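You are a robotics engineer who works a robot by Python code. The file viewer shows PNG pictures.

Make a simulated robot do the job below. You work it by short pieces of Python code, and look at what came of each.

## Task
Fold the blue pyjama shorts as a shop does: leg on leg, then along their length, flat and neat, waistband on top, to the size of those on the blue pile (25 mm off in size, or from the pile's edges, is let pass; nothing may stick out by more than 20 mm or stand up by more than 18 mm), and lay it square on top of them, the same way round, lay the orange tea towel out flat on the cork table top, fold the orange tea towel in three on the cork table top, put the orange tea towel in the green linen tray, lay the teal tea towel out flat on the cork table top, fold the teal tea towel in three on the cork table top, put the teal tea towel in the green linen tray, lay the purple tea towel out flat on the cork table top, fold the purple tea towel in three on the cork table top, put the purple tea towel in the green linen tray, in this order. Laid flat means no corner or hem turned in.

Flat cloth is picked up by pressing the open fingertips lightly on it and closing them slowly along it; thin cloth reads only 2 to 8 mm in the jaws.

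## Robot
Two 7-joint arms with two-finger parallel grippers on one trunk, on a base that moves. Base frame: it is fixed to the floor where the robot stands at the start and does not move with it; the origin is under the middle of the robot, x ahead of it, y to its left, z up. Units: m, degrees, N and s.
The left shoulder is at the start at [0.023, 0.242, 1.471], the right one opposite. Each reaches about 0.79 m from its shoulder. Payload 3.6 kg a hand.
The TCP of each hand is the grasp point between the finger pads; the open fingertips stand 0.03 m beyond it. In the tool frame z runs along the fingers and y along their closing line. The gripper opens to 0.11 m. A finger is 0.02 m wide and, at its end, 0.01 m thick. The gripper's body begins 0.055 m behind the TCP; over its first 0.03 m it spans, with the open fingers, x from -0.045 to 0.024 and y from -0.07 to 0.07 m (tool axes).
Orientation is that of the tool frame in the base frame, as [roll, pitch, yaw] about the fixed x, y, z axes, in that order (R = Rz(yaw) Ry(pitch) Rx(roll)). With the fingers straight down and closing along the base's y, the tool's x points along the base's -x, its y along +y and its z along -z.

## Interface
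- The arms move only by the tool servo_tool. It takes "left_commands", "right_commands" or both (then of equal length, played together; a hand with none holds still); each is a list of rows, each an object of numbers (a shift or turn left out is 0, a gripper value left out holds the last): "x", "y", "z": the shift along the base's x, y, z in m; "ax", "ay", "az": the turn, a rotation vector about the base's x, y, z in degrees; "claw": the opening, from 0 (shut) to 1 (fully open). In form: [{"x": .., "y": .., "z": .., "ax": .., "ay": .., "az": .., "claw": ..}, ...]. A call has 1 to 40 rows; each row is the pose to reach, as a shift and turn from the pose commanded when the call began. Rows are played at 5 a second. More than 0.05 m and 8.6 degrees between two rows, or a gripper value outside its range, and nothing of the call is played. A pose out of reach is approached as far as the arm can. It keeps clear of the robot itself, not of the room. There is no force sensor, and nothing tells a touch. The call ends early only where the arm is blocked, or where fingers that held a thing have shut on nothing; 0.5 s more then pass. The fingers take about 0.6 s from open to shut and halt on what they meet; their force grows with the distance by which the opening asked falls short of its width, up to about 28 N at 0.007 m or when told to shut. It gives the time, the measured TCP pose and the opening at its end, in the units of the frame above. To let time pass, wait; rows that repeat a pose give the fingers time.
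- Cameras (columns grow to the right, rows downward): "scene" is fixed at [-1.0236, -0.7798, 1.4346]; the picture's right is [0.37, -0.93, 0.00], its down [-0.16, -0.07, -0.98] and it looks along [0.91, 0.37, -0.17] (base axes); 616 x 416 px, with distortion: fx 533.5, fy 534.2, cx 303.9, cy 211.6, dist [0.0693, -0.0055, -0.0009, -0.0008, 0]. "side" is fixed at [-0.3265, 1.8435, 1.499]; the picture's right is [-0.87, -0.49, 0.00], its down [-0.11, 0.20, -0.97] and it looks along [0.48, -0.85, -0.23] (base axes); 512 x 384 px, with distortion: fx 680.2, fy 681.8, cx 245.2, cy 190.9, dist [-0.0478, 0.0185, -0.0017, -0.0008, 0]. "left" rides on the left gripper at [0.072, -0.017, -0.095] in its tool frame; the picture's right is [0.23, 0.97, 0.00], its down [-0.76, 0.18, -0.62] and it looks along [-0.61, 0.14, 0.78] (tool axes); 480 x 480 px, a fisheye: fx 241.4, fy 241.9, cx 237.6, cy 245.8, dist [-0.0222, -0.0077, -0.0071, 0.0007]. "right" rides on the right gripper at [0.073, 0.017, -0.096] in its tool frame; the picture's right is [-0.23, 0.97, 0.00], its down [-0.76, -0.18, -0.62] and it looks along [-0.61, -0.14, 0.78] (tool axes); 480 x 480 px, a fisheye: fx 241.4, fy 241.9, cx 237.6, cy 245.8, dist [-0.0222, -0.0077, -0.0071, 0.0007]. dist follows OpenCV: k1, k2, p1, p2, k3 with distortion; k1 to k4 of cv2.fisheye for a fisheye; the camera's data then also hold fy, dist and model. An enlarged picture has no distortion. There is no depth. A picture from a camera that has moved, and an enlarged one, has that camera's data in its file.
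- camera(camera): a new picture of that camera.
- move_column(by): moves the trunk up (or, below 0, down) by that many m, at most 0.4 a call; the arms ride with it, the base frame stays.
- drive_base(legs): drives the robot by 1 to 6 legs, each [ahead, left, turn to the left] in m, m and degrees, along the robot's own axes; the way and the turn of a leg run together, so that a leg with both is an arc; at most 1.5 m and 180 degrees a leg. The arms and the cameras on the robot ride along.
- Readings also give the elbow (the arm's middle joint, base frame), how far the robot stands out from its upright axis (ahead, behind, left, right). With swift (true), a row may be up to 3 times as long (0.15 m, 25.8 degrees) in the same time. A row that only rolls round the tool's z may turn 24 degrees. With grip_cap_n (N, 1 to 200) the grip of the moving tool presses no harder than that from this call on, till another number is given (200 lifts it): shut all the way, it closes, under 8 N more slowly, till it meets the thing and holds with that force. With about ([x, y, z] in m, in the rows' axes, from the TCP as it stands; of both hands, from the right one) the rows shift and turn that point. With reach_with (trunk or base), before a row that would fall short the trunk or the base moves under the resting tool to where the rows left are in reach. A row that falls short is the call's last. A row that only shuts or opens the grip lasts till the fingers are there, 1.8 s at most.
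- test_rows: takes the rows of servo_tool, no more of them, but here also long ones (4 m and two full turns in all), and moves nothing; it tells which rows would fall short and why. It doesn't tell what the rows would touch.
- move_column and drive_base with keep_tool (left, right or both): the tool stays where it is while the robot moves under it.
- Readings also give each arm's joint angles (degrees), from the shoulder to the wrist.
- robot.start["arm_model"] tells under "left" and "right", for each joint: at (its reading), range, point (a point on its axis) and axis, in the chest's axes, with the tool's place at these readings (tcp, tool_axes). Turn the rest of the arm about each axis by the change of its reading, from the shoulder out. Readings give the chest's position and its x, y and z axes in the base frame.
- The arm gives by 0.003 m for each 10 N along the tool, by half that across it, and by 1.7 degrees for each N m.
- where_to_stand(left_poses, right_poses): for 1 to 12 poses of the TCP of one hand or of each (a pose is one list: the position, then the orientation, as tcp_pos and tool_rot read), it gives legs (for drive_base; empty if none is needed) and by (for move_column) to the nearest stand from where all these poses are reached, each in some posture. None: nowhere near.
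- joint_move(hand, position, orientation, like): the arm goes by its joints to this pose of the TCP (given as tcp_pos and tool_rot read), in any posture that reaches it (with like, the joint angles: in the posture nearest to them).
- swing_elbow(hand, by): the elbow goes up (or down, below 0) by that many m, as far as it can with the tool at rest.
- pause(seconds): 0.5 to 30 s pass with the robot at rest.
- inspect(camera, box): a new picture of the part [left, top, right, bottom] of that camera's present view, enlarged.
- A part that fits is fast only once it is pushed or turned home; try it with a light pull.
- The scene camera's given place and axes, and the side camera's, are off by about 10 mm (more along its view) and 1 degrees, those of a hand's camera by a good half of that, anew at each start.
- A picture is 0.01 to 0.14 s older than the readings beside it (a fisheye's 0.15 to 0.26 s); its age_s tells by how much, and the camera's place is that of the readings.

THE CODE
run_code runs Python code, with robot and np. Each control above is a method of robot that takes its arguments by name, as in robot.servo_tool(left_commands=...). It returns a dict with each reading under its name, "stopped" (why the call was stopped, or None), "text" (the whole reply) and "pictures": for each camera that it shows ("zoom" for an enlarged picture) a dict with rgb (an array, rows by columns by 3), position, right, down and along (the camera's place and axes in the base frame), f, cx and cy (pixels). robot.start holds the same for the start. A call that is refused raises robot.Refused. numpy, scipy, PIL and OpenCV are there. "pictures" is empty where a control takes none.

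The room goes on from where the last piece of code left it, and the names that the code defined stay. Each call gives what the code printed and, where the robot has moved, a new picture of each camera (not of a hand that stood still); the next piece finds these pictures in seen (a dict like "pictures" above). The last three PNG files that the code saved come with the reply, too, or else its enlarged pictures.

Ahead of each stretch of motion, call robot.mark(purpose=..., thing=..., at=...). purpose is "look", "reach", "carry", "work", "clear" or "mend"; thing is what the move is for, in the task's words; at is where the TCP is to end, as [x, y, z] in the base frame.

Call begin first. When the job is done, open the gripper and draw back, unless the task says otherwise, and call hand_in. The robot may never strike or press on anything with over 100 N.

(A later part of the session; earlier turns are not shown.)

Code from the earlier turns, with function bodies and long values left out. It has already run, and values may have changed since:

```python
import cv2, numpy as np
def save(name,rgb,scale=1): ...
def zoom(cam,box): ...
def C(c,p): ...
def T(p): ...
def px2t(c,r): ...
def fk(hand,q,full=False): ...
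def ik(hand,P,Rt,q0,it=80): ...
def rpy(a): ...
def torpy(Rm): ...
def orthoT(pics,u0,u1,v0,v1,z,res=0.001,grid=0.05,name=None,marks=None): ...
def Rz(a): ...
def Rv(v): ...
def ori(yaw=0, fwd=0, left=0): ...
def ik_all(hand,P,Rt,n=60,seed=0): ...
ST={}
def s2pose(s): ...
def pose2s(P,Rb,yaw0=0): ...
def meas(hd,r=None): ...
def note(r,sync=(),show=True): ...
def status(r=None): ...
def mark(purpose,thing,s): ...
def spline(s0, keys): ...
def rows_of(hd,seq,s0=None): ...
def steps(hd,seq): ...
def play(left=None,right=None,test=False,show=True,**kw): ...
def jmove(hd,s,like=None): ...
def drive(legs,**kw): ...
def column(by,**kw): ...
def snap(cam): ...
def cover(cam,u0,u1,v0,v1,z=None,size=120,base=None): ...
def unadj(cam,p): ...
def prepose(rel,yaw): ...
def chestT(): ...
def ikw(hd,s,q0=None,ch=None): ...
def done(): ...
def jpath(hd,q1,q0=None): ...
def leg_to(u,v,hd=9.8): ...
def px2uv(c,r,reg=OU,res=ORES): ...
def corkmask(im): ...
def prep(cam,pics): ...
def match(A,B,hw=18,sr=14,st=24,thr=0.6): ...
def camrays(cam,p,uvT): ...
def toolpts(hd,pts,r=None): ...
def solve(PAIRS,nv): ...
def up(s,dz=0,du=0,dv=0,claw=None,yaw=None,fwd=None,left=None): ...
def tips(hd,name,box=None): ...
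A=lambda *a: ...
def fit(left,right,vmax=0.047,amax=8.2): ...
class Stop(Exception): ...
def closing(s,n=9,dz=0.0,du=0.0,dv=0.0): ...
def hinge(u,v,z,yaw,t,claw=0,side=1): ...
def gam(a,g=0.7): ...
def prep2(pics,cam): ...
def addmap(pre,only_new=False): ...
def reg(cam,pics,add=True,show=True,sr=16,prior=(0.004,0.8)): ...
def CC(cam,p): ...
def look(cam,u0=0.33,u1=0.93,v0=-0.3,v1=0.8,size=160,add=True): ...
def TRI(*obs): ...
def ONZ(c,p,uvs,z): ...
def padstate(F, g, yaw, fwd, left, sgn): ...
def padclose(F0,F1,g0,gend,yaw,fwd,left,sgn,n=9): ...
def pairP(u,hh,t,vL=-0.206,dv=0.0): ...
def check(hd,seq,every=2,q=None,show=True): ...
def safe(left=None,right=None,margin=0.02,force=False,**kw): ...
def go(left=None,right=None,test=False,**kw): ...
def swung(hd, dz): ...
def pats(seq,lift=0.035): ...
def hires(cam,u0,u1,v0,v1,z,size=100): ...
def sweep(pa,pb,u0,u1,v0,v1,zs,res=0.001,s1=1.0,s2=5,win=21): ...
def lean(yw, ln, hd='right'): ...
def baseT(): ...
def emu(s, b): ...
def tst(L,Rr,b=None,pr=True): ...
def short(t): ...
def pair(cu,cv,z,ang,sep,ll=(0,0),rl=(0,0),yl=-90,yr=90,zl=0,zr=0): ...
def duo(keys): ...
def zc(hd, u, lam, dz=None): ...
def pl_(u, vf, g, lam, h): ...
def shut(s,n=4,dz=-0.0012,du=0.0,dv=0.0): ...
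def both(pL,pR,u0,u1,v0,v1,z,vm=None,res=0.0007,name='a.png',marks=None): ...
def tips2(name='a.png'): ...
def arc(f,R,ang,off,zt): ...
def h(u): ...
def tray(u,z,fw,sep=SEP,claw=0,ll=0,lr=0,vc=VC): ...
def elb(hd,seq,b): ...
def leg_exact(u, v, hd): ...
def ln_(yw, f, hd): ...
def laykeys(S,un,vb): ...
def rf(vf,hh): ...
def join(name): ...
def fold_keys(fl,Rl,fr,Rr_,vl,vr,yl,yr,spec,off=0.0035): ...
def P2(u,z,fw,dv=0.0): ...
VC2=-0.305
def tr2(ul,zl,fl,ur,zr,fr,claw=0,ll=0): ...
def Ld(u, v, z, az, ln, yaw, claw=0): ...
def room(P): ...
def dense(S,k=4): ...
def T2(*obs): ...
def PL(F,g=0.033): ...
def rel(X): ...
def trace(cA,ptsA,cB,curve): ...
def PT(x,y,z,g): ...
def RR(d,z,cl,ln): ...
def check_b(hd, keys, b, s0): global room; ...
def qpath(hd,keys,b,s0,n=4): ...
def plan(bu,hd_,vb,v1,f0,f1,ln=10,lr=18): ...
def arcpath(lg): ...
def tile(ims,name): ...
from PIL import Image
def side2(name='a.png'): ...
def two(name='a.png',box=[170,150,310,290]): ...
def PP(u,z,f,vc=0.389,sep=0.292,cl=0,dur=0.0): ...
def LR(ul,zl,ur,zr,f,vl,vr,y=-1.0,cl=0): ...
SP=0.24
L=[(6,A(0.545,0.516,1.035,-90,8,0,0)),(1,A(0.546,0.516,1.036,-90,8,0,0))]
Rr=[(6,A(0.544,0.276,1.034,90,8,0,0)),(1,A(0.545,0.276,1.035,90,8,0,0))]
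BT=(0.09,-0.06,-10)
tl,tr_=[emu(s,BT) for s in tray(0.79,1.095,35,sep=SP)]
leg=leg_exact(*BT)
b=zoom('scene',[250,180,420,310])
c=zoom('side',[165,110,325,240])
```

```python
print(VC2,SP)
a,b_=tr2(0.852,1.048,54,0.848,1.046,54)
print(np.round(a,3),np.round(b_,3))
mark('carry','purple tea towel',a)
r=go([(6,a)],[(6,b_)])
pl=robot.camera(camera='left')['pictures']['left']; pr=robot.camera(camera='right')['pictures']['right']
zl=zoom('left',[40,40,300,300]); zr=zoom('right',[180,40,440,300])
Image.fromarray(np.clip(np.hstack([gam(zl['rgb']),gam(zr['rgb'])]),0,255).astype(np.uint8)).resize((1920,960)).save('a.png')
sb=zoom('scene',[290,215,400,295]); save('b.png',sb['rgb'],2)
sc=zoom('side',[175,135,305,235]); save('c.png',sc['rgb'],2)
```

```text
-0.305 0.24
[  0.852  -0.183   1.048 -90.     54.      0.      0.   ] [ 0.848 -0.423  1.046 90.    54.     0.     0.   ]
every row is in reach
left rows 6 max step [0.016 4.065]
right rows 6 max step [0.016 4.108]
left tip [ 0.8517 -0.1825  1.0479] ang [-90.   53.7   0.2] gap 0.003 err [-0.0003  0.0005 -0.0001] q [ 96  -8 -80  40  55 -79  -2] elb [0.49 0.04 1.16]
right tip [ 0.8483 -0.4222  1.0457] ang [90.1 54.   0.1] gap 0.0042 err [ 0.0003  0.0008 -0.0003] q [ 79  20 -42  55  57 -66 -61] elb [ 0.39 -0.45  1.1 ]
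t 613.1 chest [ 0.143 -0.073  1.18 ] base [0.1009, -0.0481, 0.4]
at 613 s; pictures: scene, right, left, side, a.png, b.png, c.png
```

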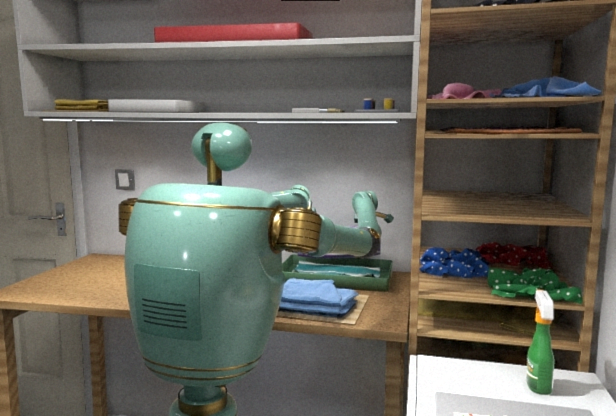

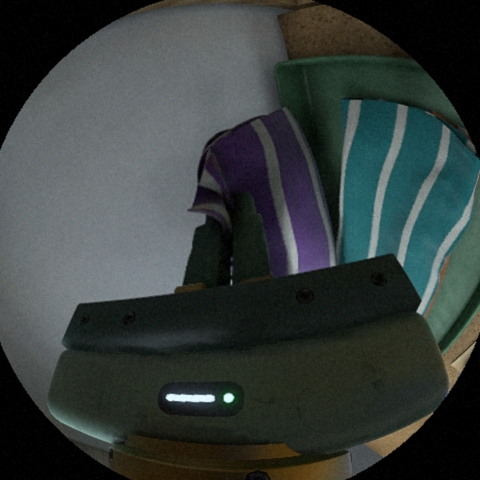

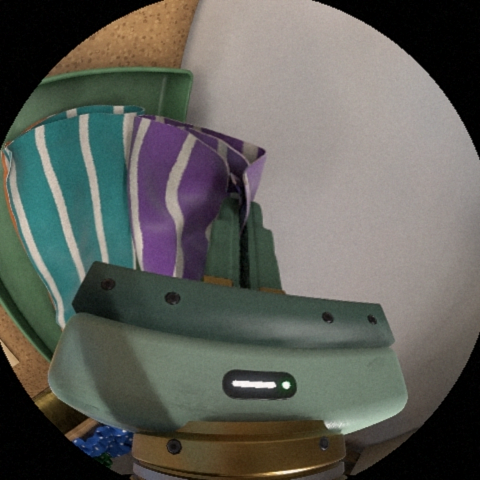

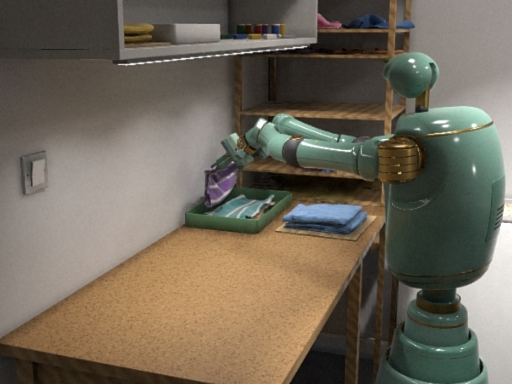

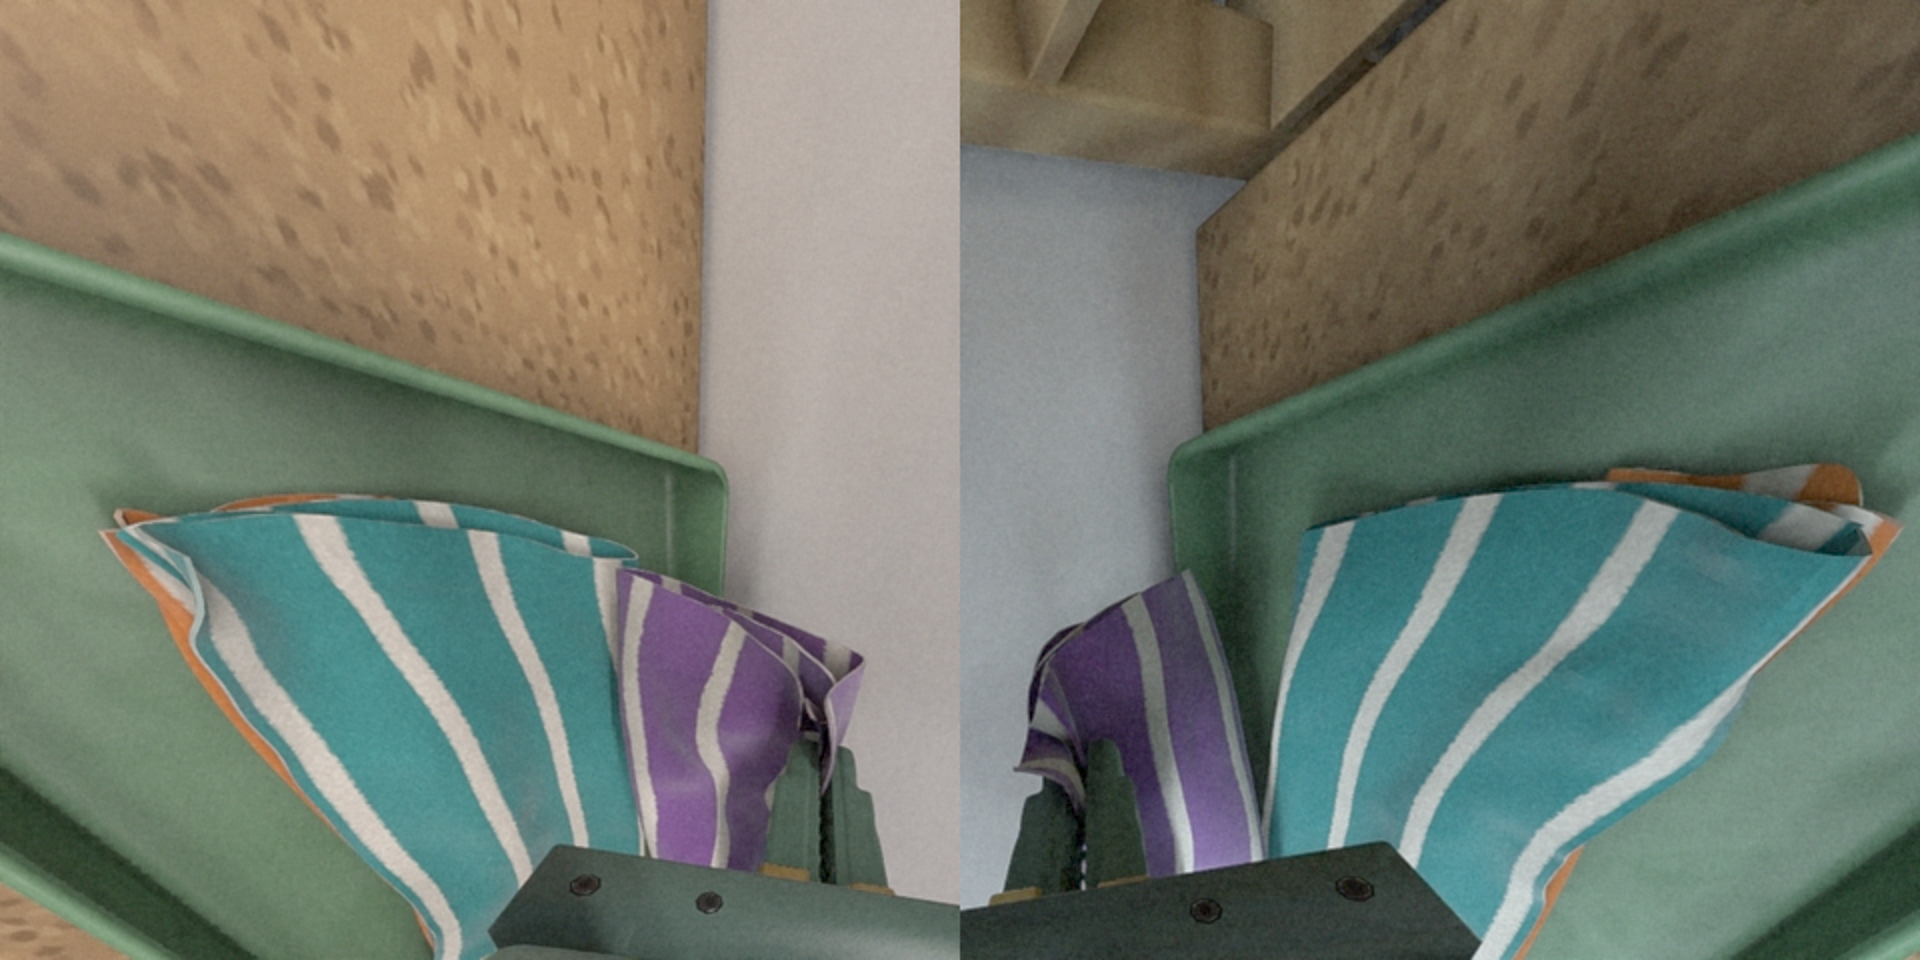

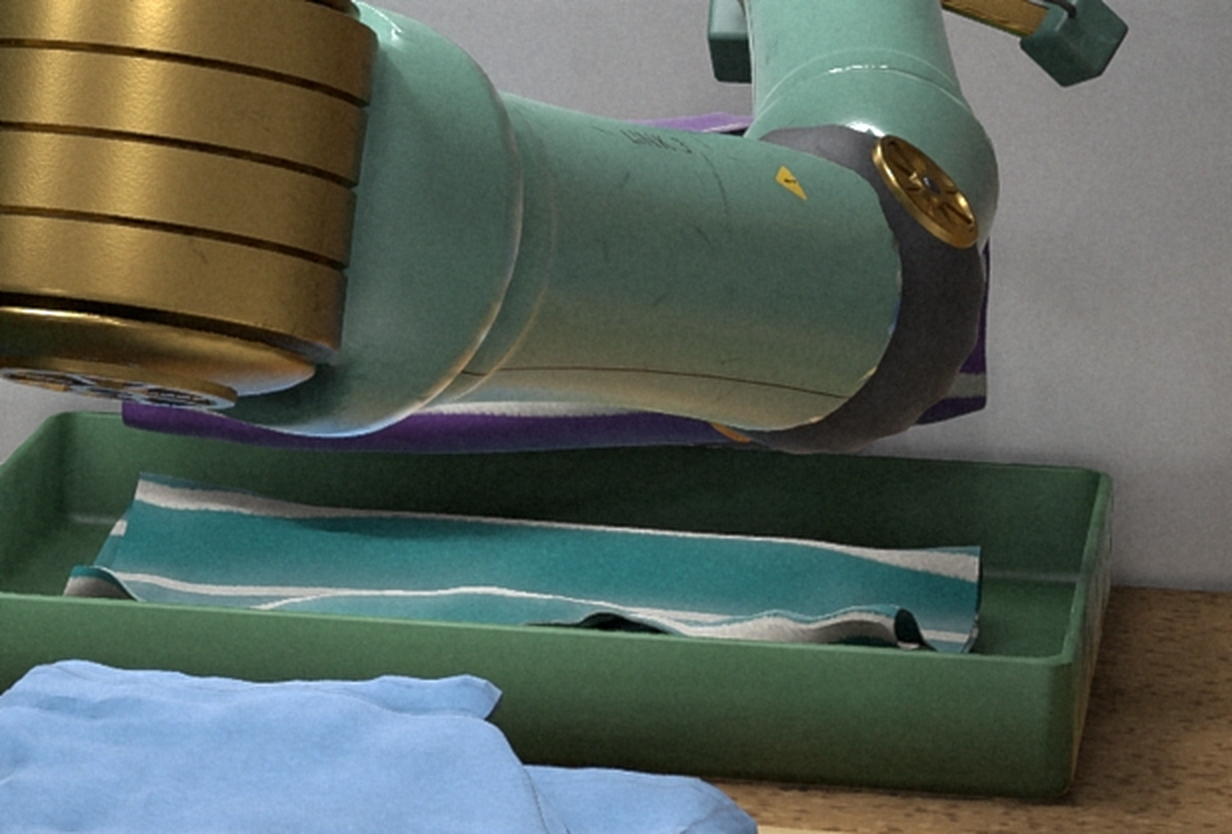

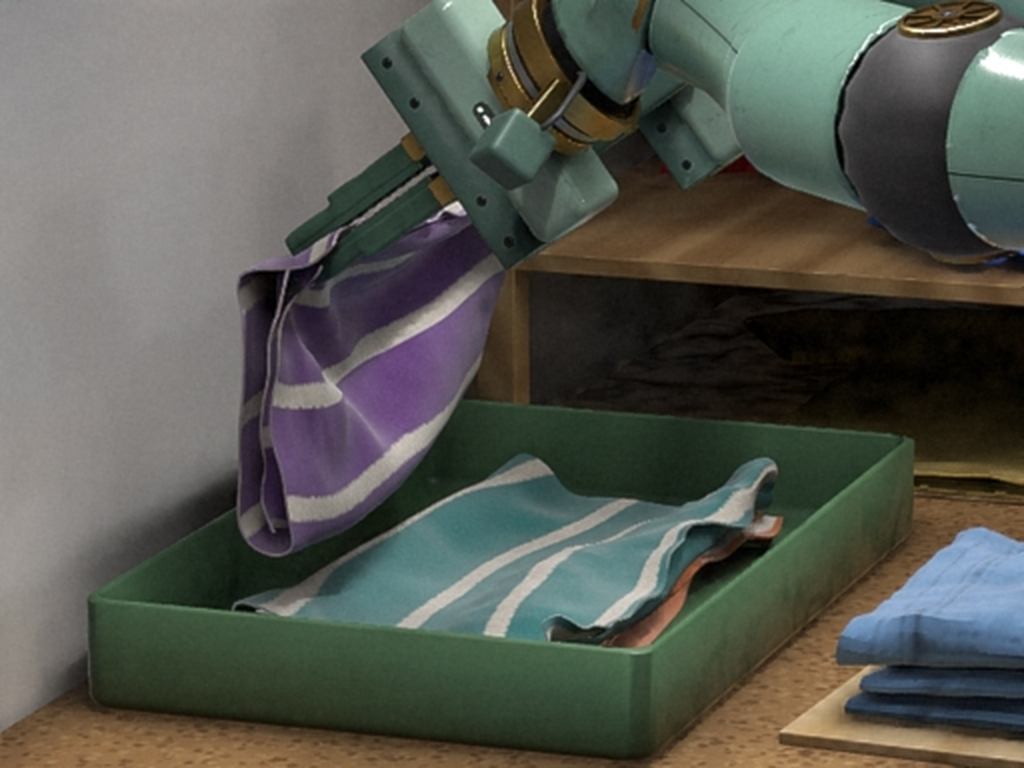

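```python
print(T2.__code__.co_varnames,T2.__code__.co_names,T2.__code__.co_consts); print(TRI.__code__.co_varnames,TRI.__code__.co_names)
def t2(*o):
    for form in (lambda c,p,x,y:(c,p,(x,y)), lambda c,p,x,y:(c,p,x,y), lambda c,p,x,y:(c,p,[x,y])):
        try: return T2(*[form(*q) for q in o])
        except Exception as e: err=e
    return repr(err)
print('purple L',t2(('left',zl,622,570),('side',sc,275,555)))
print('teal L',t2(('left',zl,635,556),('side',sc,235,606)))
print('purple L sc',t2(('left',zl,622,570),('scene',sb,125,425)))
print('teal L sc',t2(('left',zl,635,556),('scene',sb,140,476)))
print('purple R sc',t2(('right',zr,228,570),('scene',sb,986,410)))
print('teal R sc',t2(('right',zr,347,531),('scene',sb,980,548)))
print('teal R side',t2(('right',zr,347,531),('side',sc,522,456)))
```

```text
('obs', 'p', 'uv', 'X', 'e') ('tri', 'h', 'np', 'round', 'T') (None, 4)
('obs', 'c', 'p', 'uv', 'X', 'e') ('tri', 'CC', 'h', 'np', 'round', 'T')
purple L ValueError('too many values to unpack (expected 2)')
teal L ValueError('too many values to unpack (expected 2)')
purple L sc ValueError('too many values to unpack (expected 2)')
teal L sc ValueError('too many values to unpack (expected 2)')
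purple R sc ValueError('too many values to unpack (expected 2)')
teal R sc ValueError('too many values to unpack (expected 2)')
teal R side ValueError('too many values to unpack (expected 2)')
at 613 s; pictures: none, as the robot has not moved
```

```python
cs=CC('side',sc)
print('purple L',T2((zl,(622,570)),(cs,(275,555))))
print('teal L',T2((zl,(635,556)),(cs,(235,606))))
print('purple L sc',T2((zl,(622,570)),(sb,(125,425))))
print('teal L sc',T2((zl,(635,556)),(sb,(140,476))))
print('purple R sc',T2((zr,(228,570)),(sb,(986,410))))
print('teal R sc',T2((zr,(347,531)),(sb,(980,548))))
print('teal R side',T2((zr,(347,531)),(cs,(522,456))))
print('tray far-left',T2((zl,(724,466)),(cs,(92,597))), 'tray far-right',T2((zr,(212,458)),(sb,(1108,474))))
```

```text
purple L (array([ 0.8546, -0.151 ,  0.9229]), array([0.0024, 0.0024]))
teal L (array([ 0.8749, -0.1495,  0.8994]), array([0.0041, 0.0041]))
purple L sc (array([ 0.8683, -0.1462,  0.8966]), array([0.0103, 0.0103]))
teal L sc (array([ 0.8949, -0.1453,  0.8689]), array([0.0094, 0.0094]))
purple R sc (array([ 0.9352, -0.4575,  0.8981]), array([0.0007, 0.0007]))
teal R sc (array([ 0.8854, -0.4614,  0.8579]), array([0.0022, 0.0022]))
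teal R side (array([ 0.8591, -0.4693,  0.8942]), array([0.0037, 0.0037]))
tray far-left (array([ 0.9207, -0.1039,  0.9111]), array([0.003, 0.003])) tray far-right (array([ 0.9706, -0.5072,  0.8672]), array([0.0055, 0.0055]))
at 613 s; pictures: none, as the robot has not moved
```

```python
SP=0.237
K=[(3,tr2(0.874,1.030,58,0.830,1.024,51)),(3,tr2(0.864,1.004,56,0.826,0.998,50))]
L=[(n,p[0]) for n,p in K]; Rr=[(n,p[1]) for n,p in K]
mark('carry','purple tea towel',L[-1][1])
r=go(L,Rr)
def trayviews():
    global zl,zr,sb,sc
    zl=zoom('left',[40,40,300,300]); zr=zoom('right',[180,40,440,300])
    Image.fromarray(np.clip(np.hstack([gam(zl['rgb']),gam(zr['rgb'])]),0,255).astype(np.uint8)).resize((1920,960)).save('a.png')
    sb=zoom('scene',[290,215,400,295]); save('b.png',sb['rgb'],2)
    sc=zoom('side',[175,135,305,235]); save('c.png',sc['rgb'],2)
trayviews()
```

```text
every row is in reach
left rows 6 max step [0.011 1.667]
right rows 6 max step [0.01  1.185]
left tip [ 0.864  -0.1842  1.0039] ang [-89.9  55.9   0.1] gap 0.003 err [ 0.      0.0003 -0.0001] q [ 92 -11 -83  32  48 -69  -3] elb [0.48 0.03 1.14]
right tip [ 0.8253 -0.4207  0.9973] ang [90.3 50.3 -0. ] gap 0.0042 err [-0.0007  0.0008 -0.0007] q [ 73  22 -42  61  57 -69 -57] elb [ 0.38 -0.46  1.07]
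t 615.2 chest [ 0.143 -0.073  1.18 ] base [0.1009, -0.0481, 0.4]
at 616 s; pictures: scene, right, left, side, a.png, b.png, c.png
```

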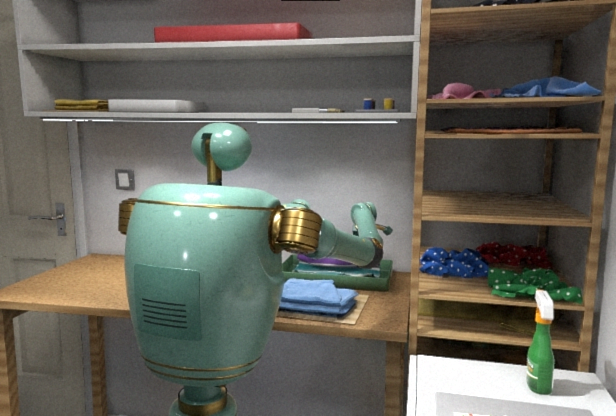

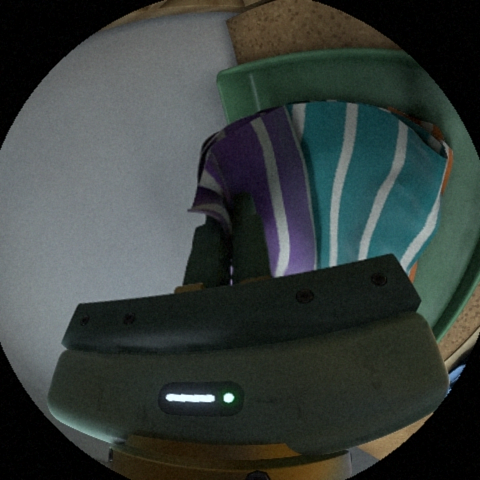

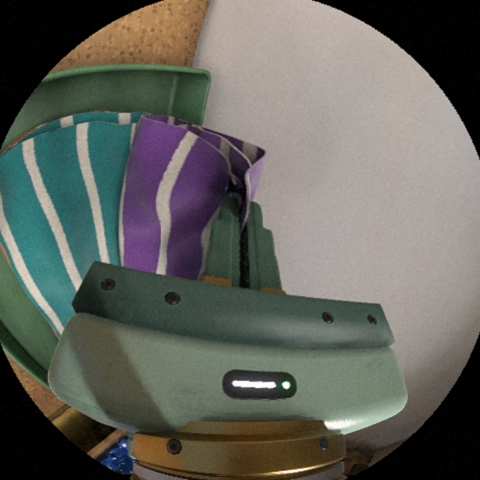

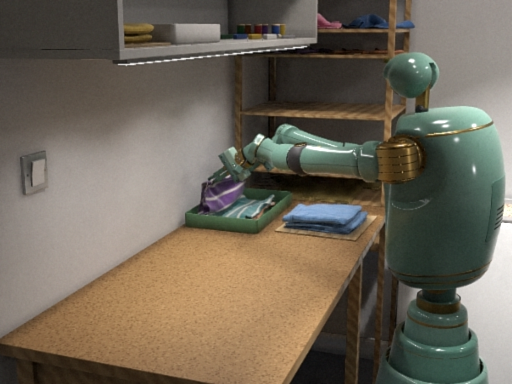

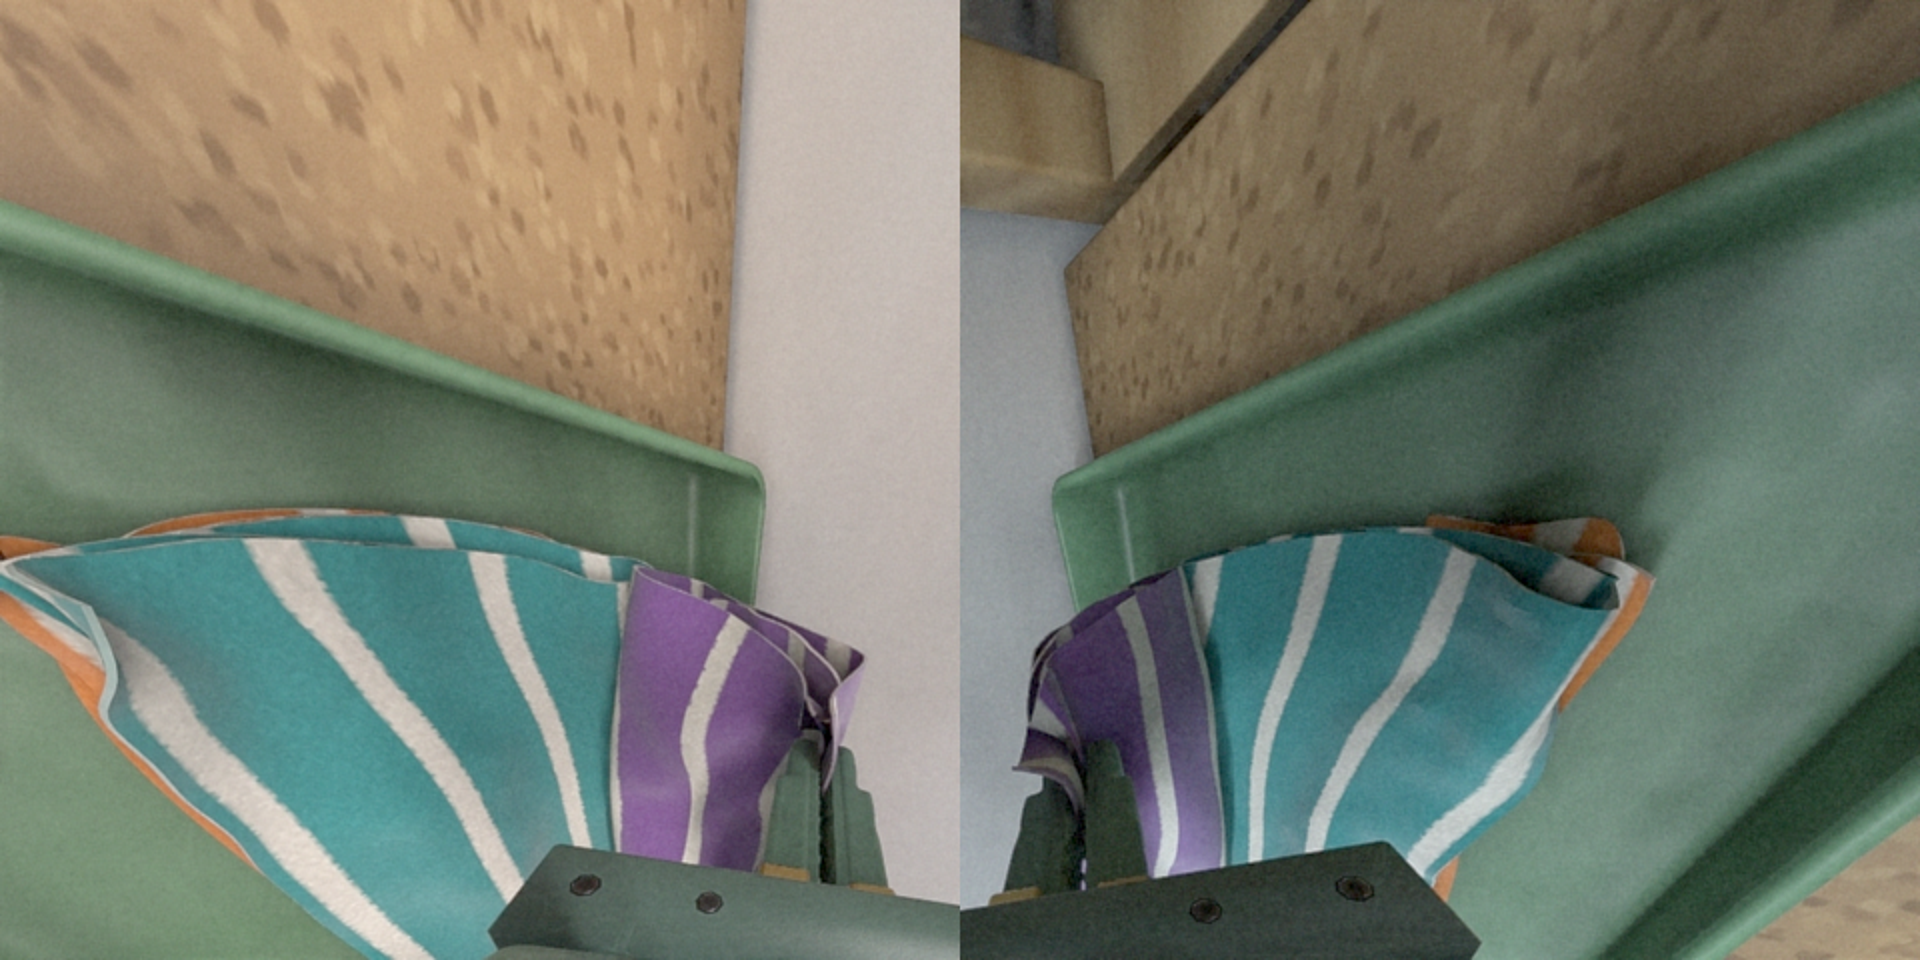

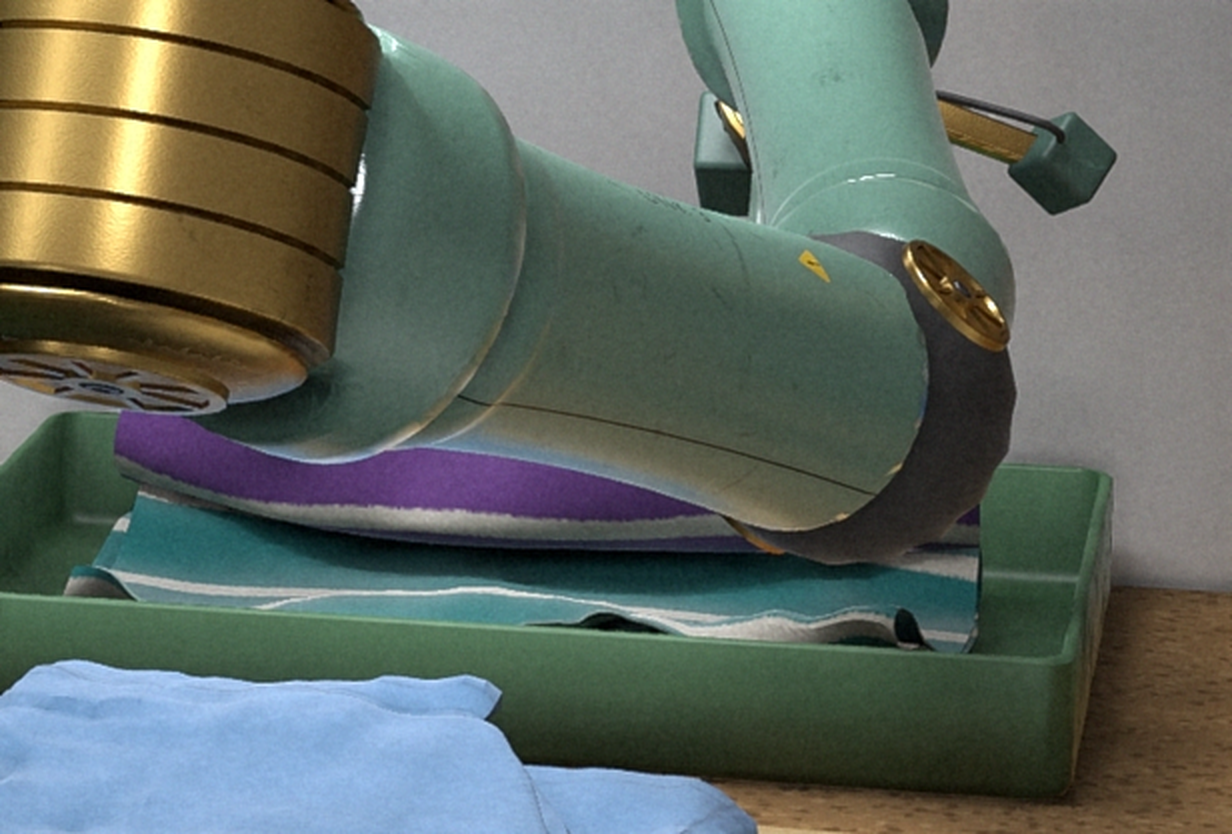

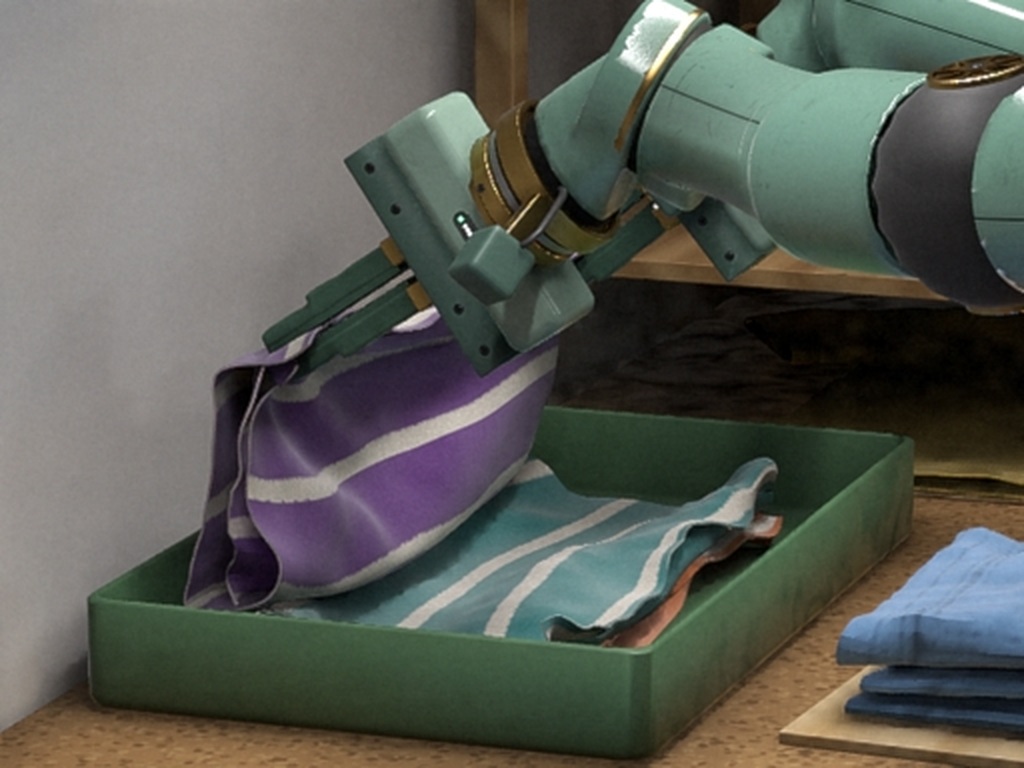

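```python
SP=0.24
K=[(4,tr2(0.806,0.968,43,0.786,0.964,42)),(4,tr2(0.748,0.914,28,0.742,0.916,28))]
L=[(n,p[0]) for n,p in K]; Rr=[(n,p[1]) for n,p in K]
mark('carry','purple tea towel',L[-1][1])
r=go(L,Rr)
zl=zoom('left',[120,90,380,350]); zr=zoom('right',[100,90,360,350])
Image.fromarray(np.clip(np.hstack([gam(zl['rgb']),gam(zr['rgb'])]),0,255).astype(np.uint8)).resize((1920,960)).save('a.png')
sc=zoom('side',[175,150,305,240]); save('c.png',sc['rgb'],2)
```

```text
every row is in reach
left rows 8 max step [0.022 4.564]
right rows 8 max step [0.018 4.255]
left tip [ 0.7478 -0.1832  0.9138] ang [-90.   27.9  -0.2] gap 0.003 err [-0.0002 -0.0002 -0.0002] q [ 84  -4 -76  52  73 -96   4] elb [0.49 0.06 1.11]
right tip [ 0.7423 -0.4224  0.9162] ang [90.3 28.2 -0.2] gap 0.0042 err [0.0003 0.0006 0.0002] q [ 69  26 -44  67  72 -94 -47] elb [ 0.36 -0.47  1.05]
t 617.5 chest [ 0.143 -0.073  1.18 ] base [0.1009, -0.0481, 0.4]
at 618 s; pictures: scene, right, left, side, a.png, c.png
```

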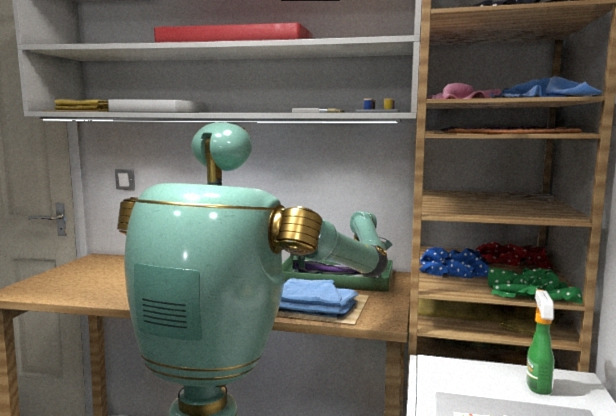

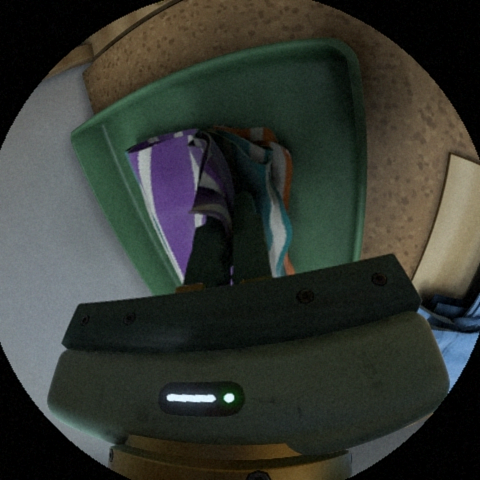

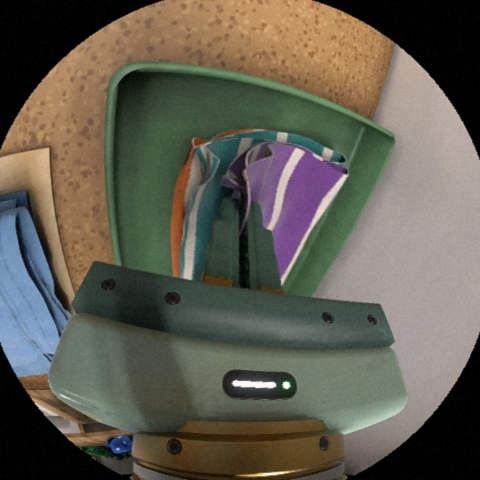

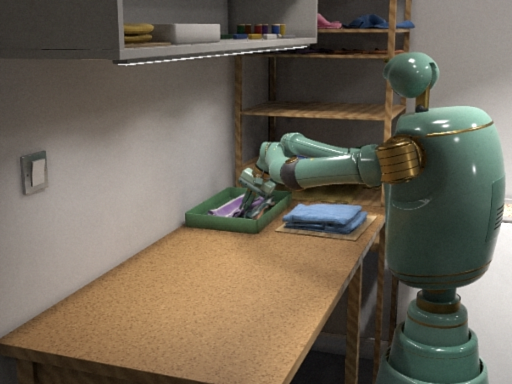

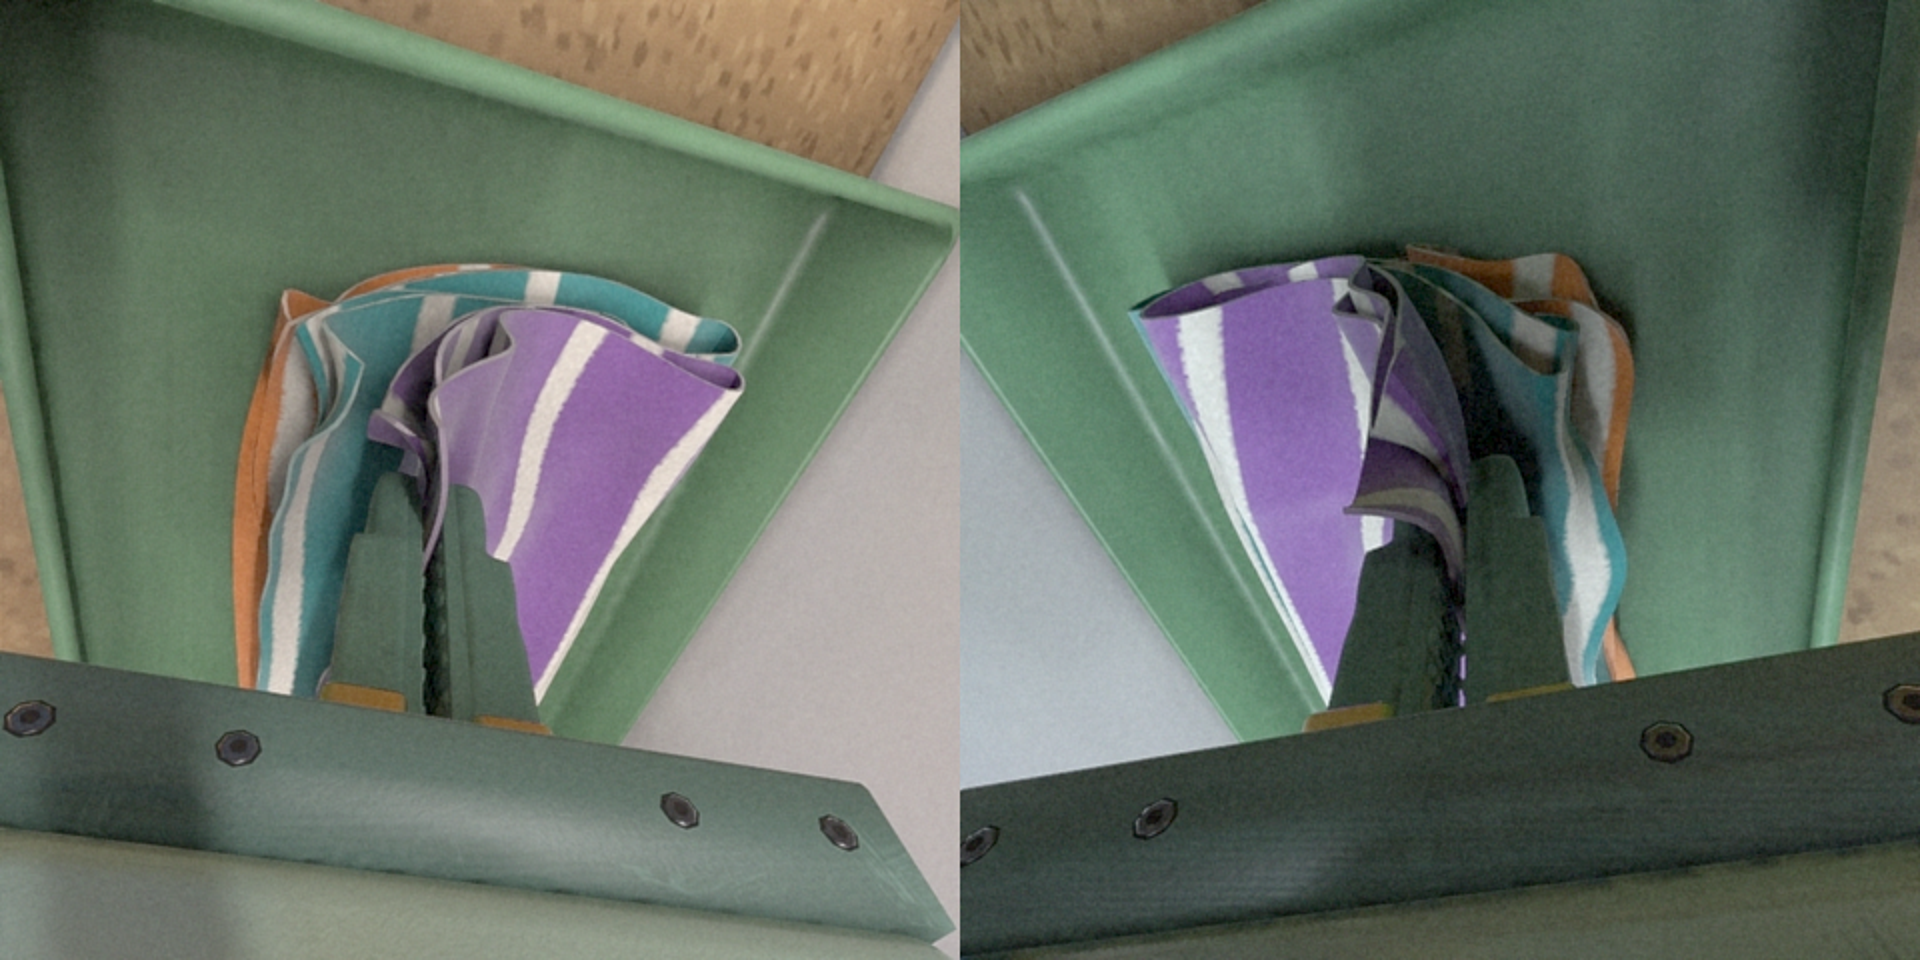

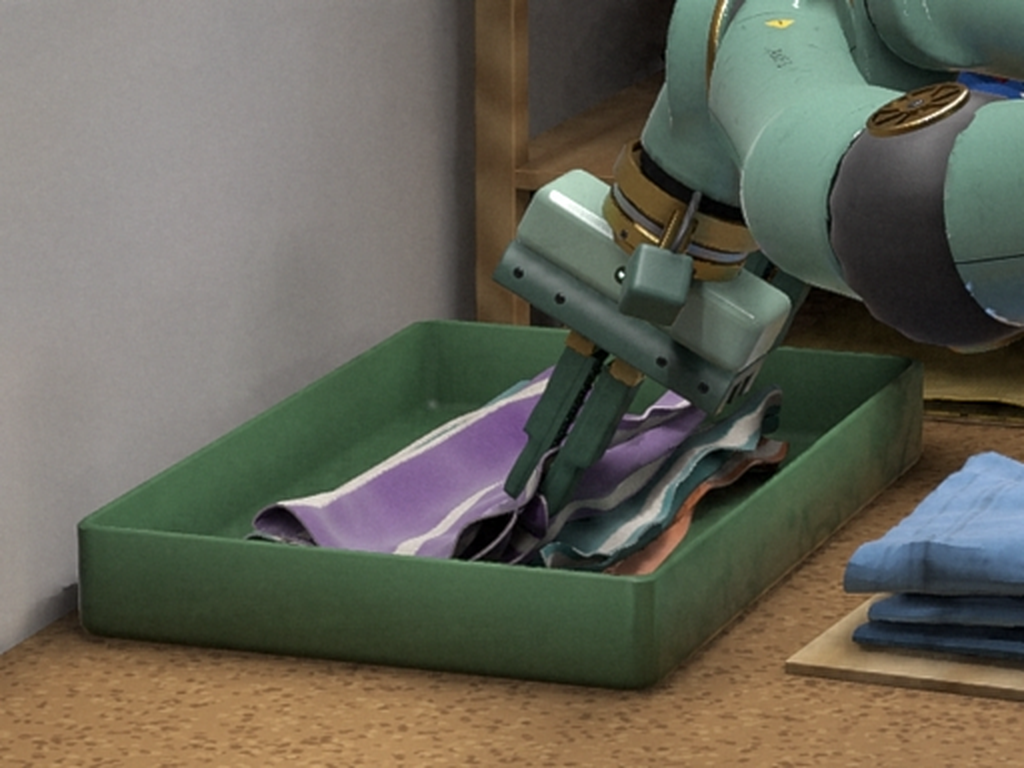

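```python
K=[(1,tr2(0.741,0.906,25,0.738,0.909,25)),(2,tr2(0.732,0.903,21,0.732,0.907,21,claw=0.22)),(3,tr2(0.711,0.903,17,0.709,0.907,17,claw=0.2)),(4,tr2(0.733,0.987,19,0.736,0.992,19,claw=0.3))]
L=[(n,p[0]) for n,p in K]; Rr=[(n,p[1]) for n,p in K]
mark('clear','purple tea towel',L[-1][1])
r=go(L,Rr)
zl=zoom('left',[120,70,380,330]); zr=zoom('right',[100,70,360,330])
Image.fromarray(np.clip(np.hstack([gam(zl['rgb']),gam(zr['rgb'])]),0,255).astype(np.uint8)).resize((1920,960)).save('a.png')
sc=zoom('side',[175,150,305,240]); save('c.png',sc['rgb'],2)
sb=zoom('scene',[290,225,400,300]); save('b.png',sb['rgb'],2)
```

```text
every row is in reach
left rows 10 max step [0.029 3.   ]
right rows 10 max step [0.03 3.  ]
left tip [ 0.7328 -0.1826  0.9868] ang [-90.   18.8  -0.1] gap 0.033 err [-0.0002  0.0004 -0.0002] q [  91   -7  -67   47   88 -112    4] elb [0.49 0.05 1.15]
right tip [ 0.7364 -0.4226  0.9925] ang [90.2 19.1 -0. ] gap 0.0332 err [0.0004 0.0004 0.0005] q [  82   22  -43   58   86 -114  -41] elb [ 0.39 -0.46  1.11]
t 620.3 chest [ 0.143 -0.073  1.18 ] base [0.1009, -0.0481, 0.4]
at 620 s; pictures: scene, right, left, side, a.png, c.png, b.png
```

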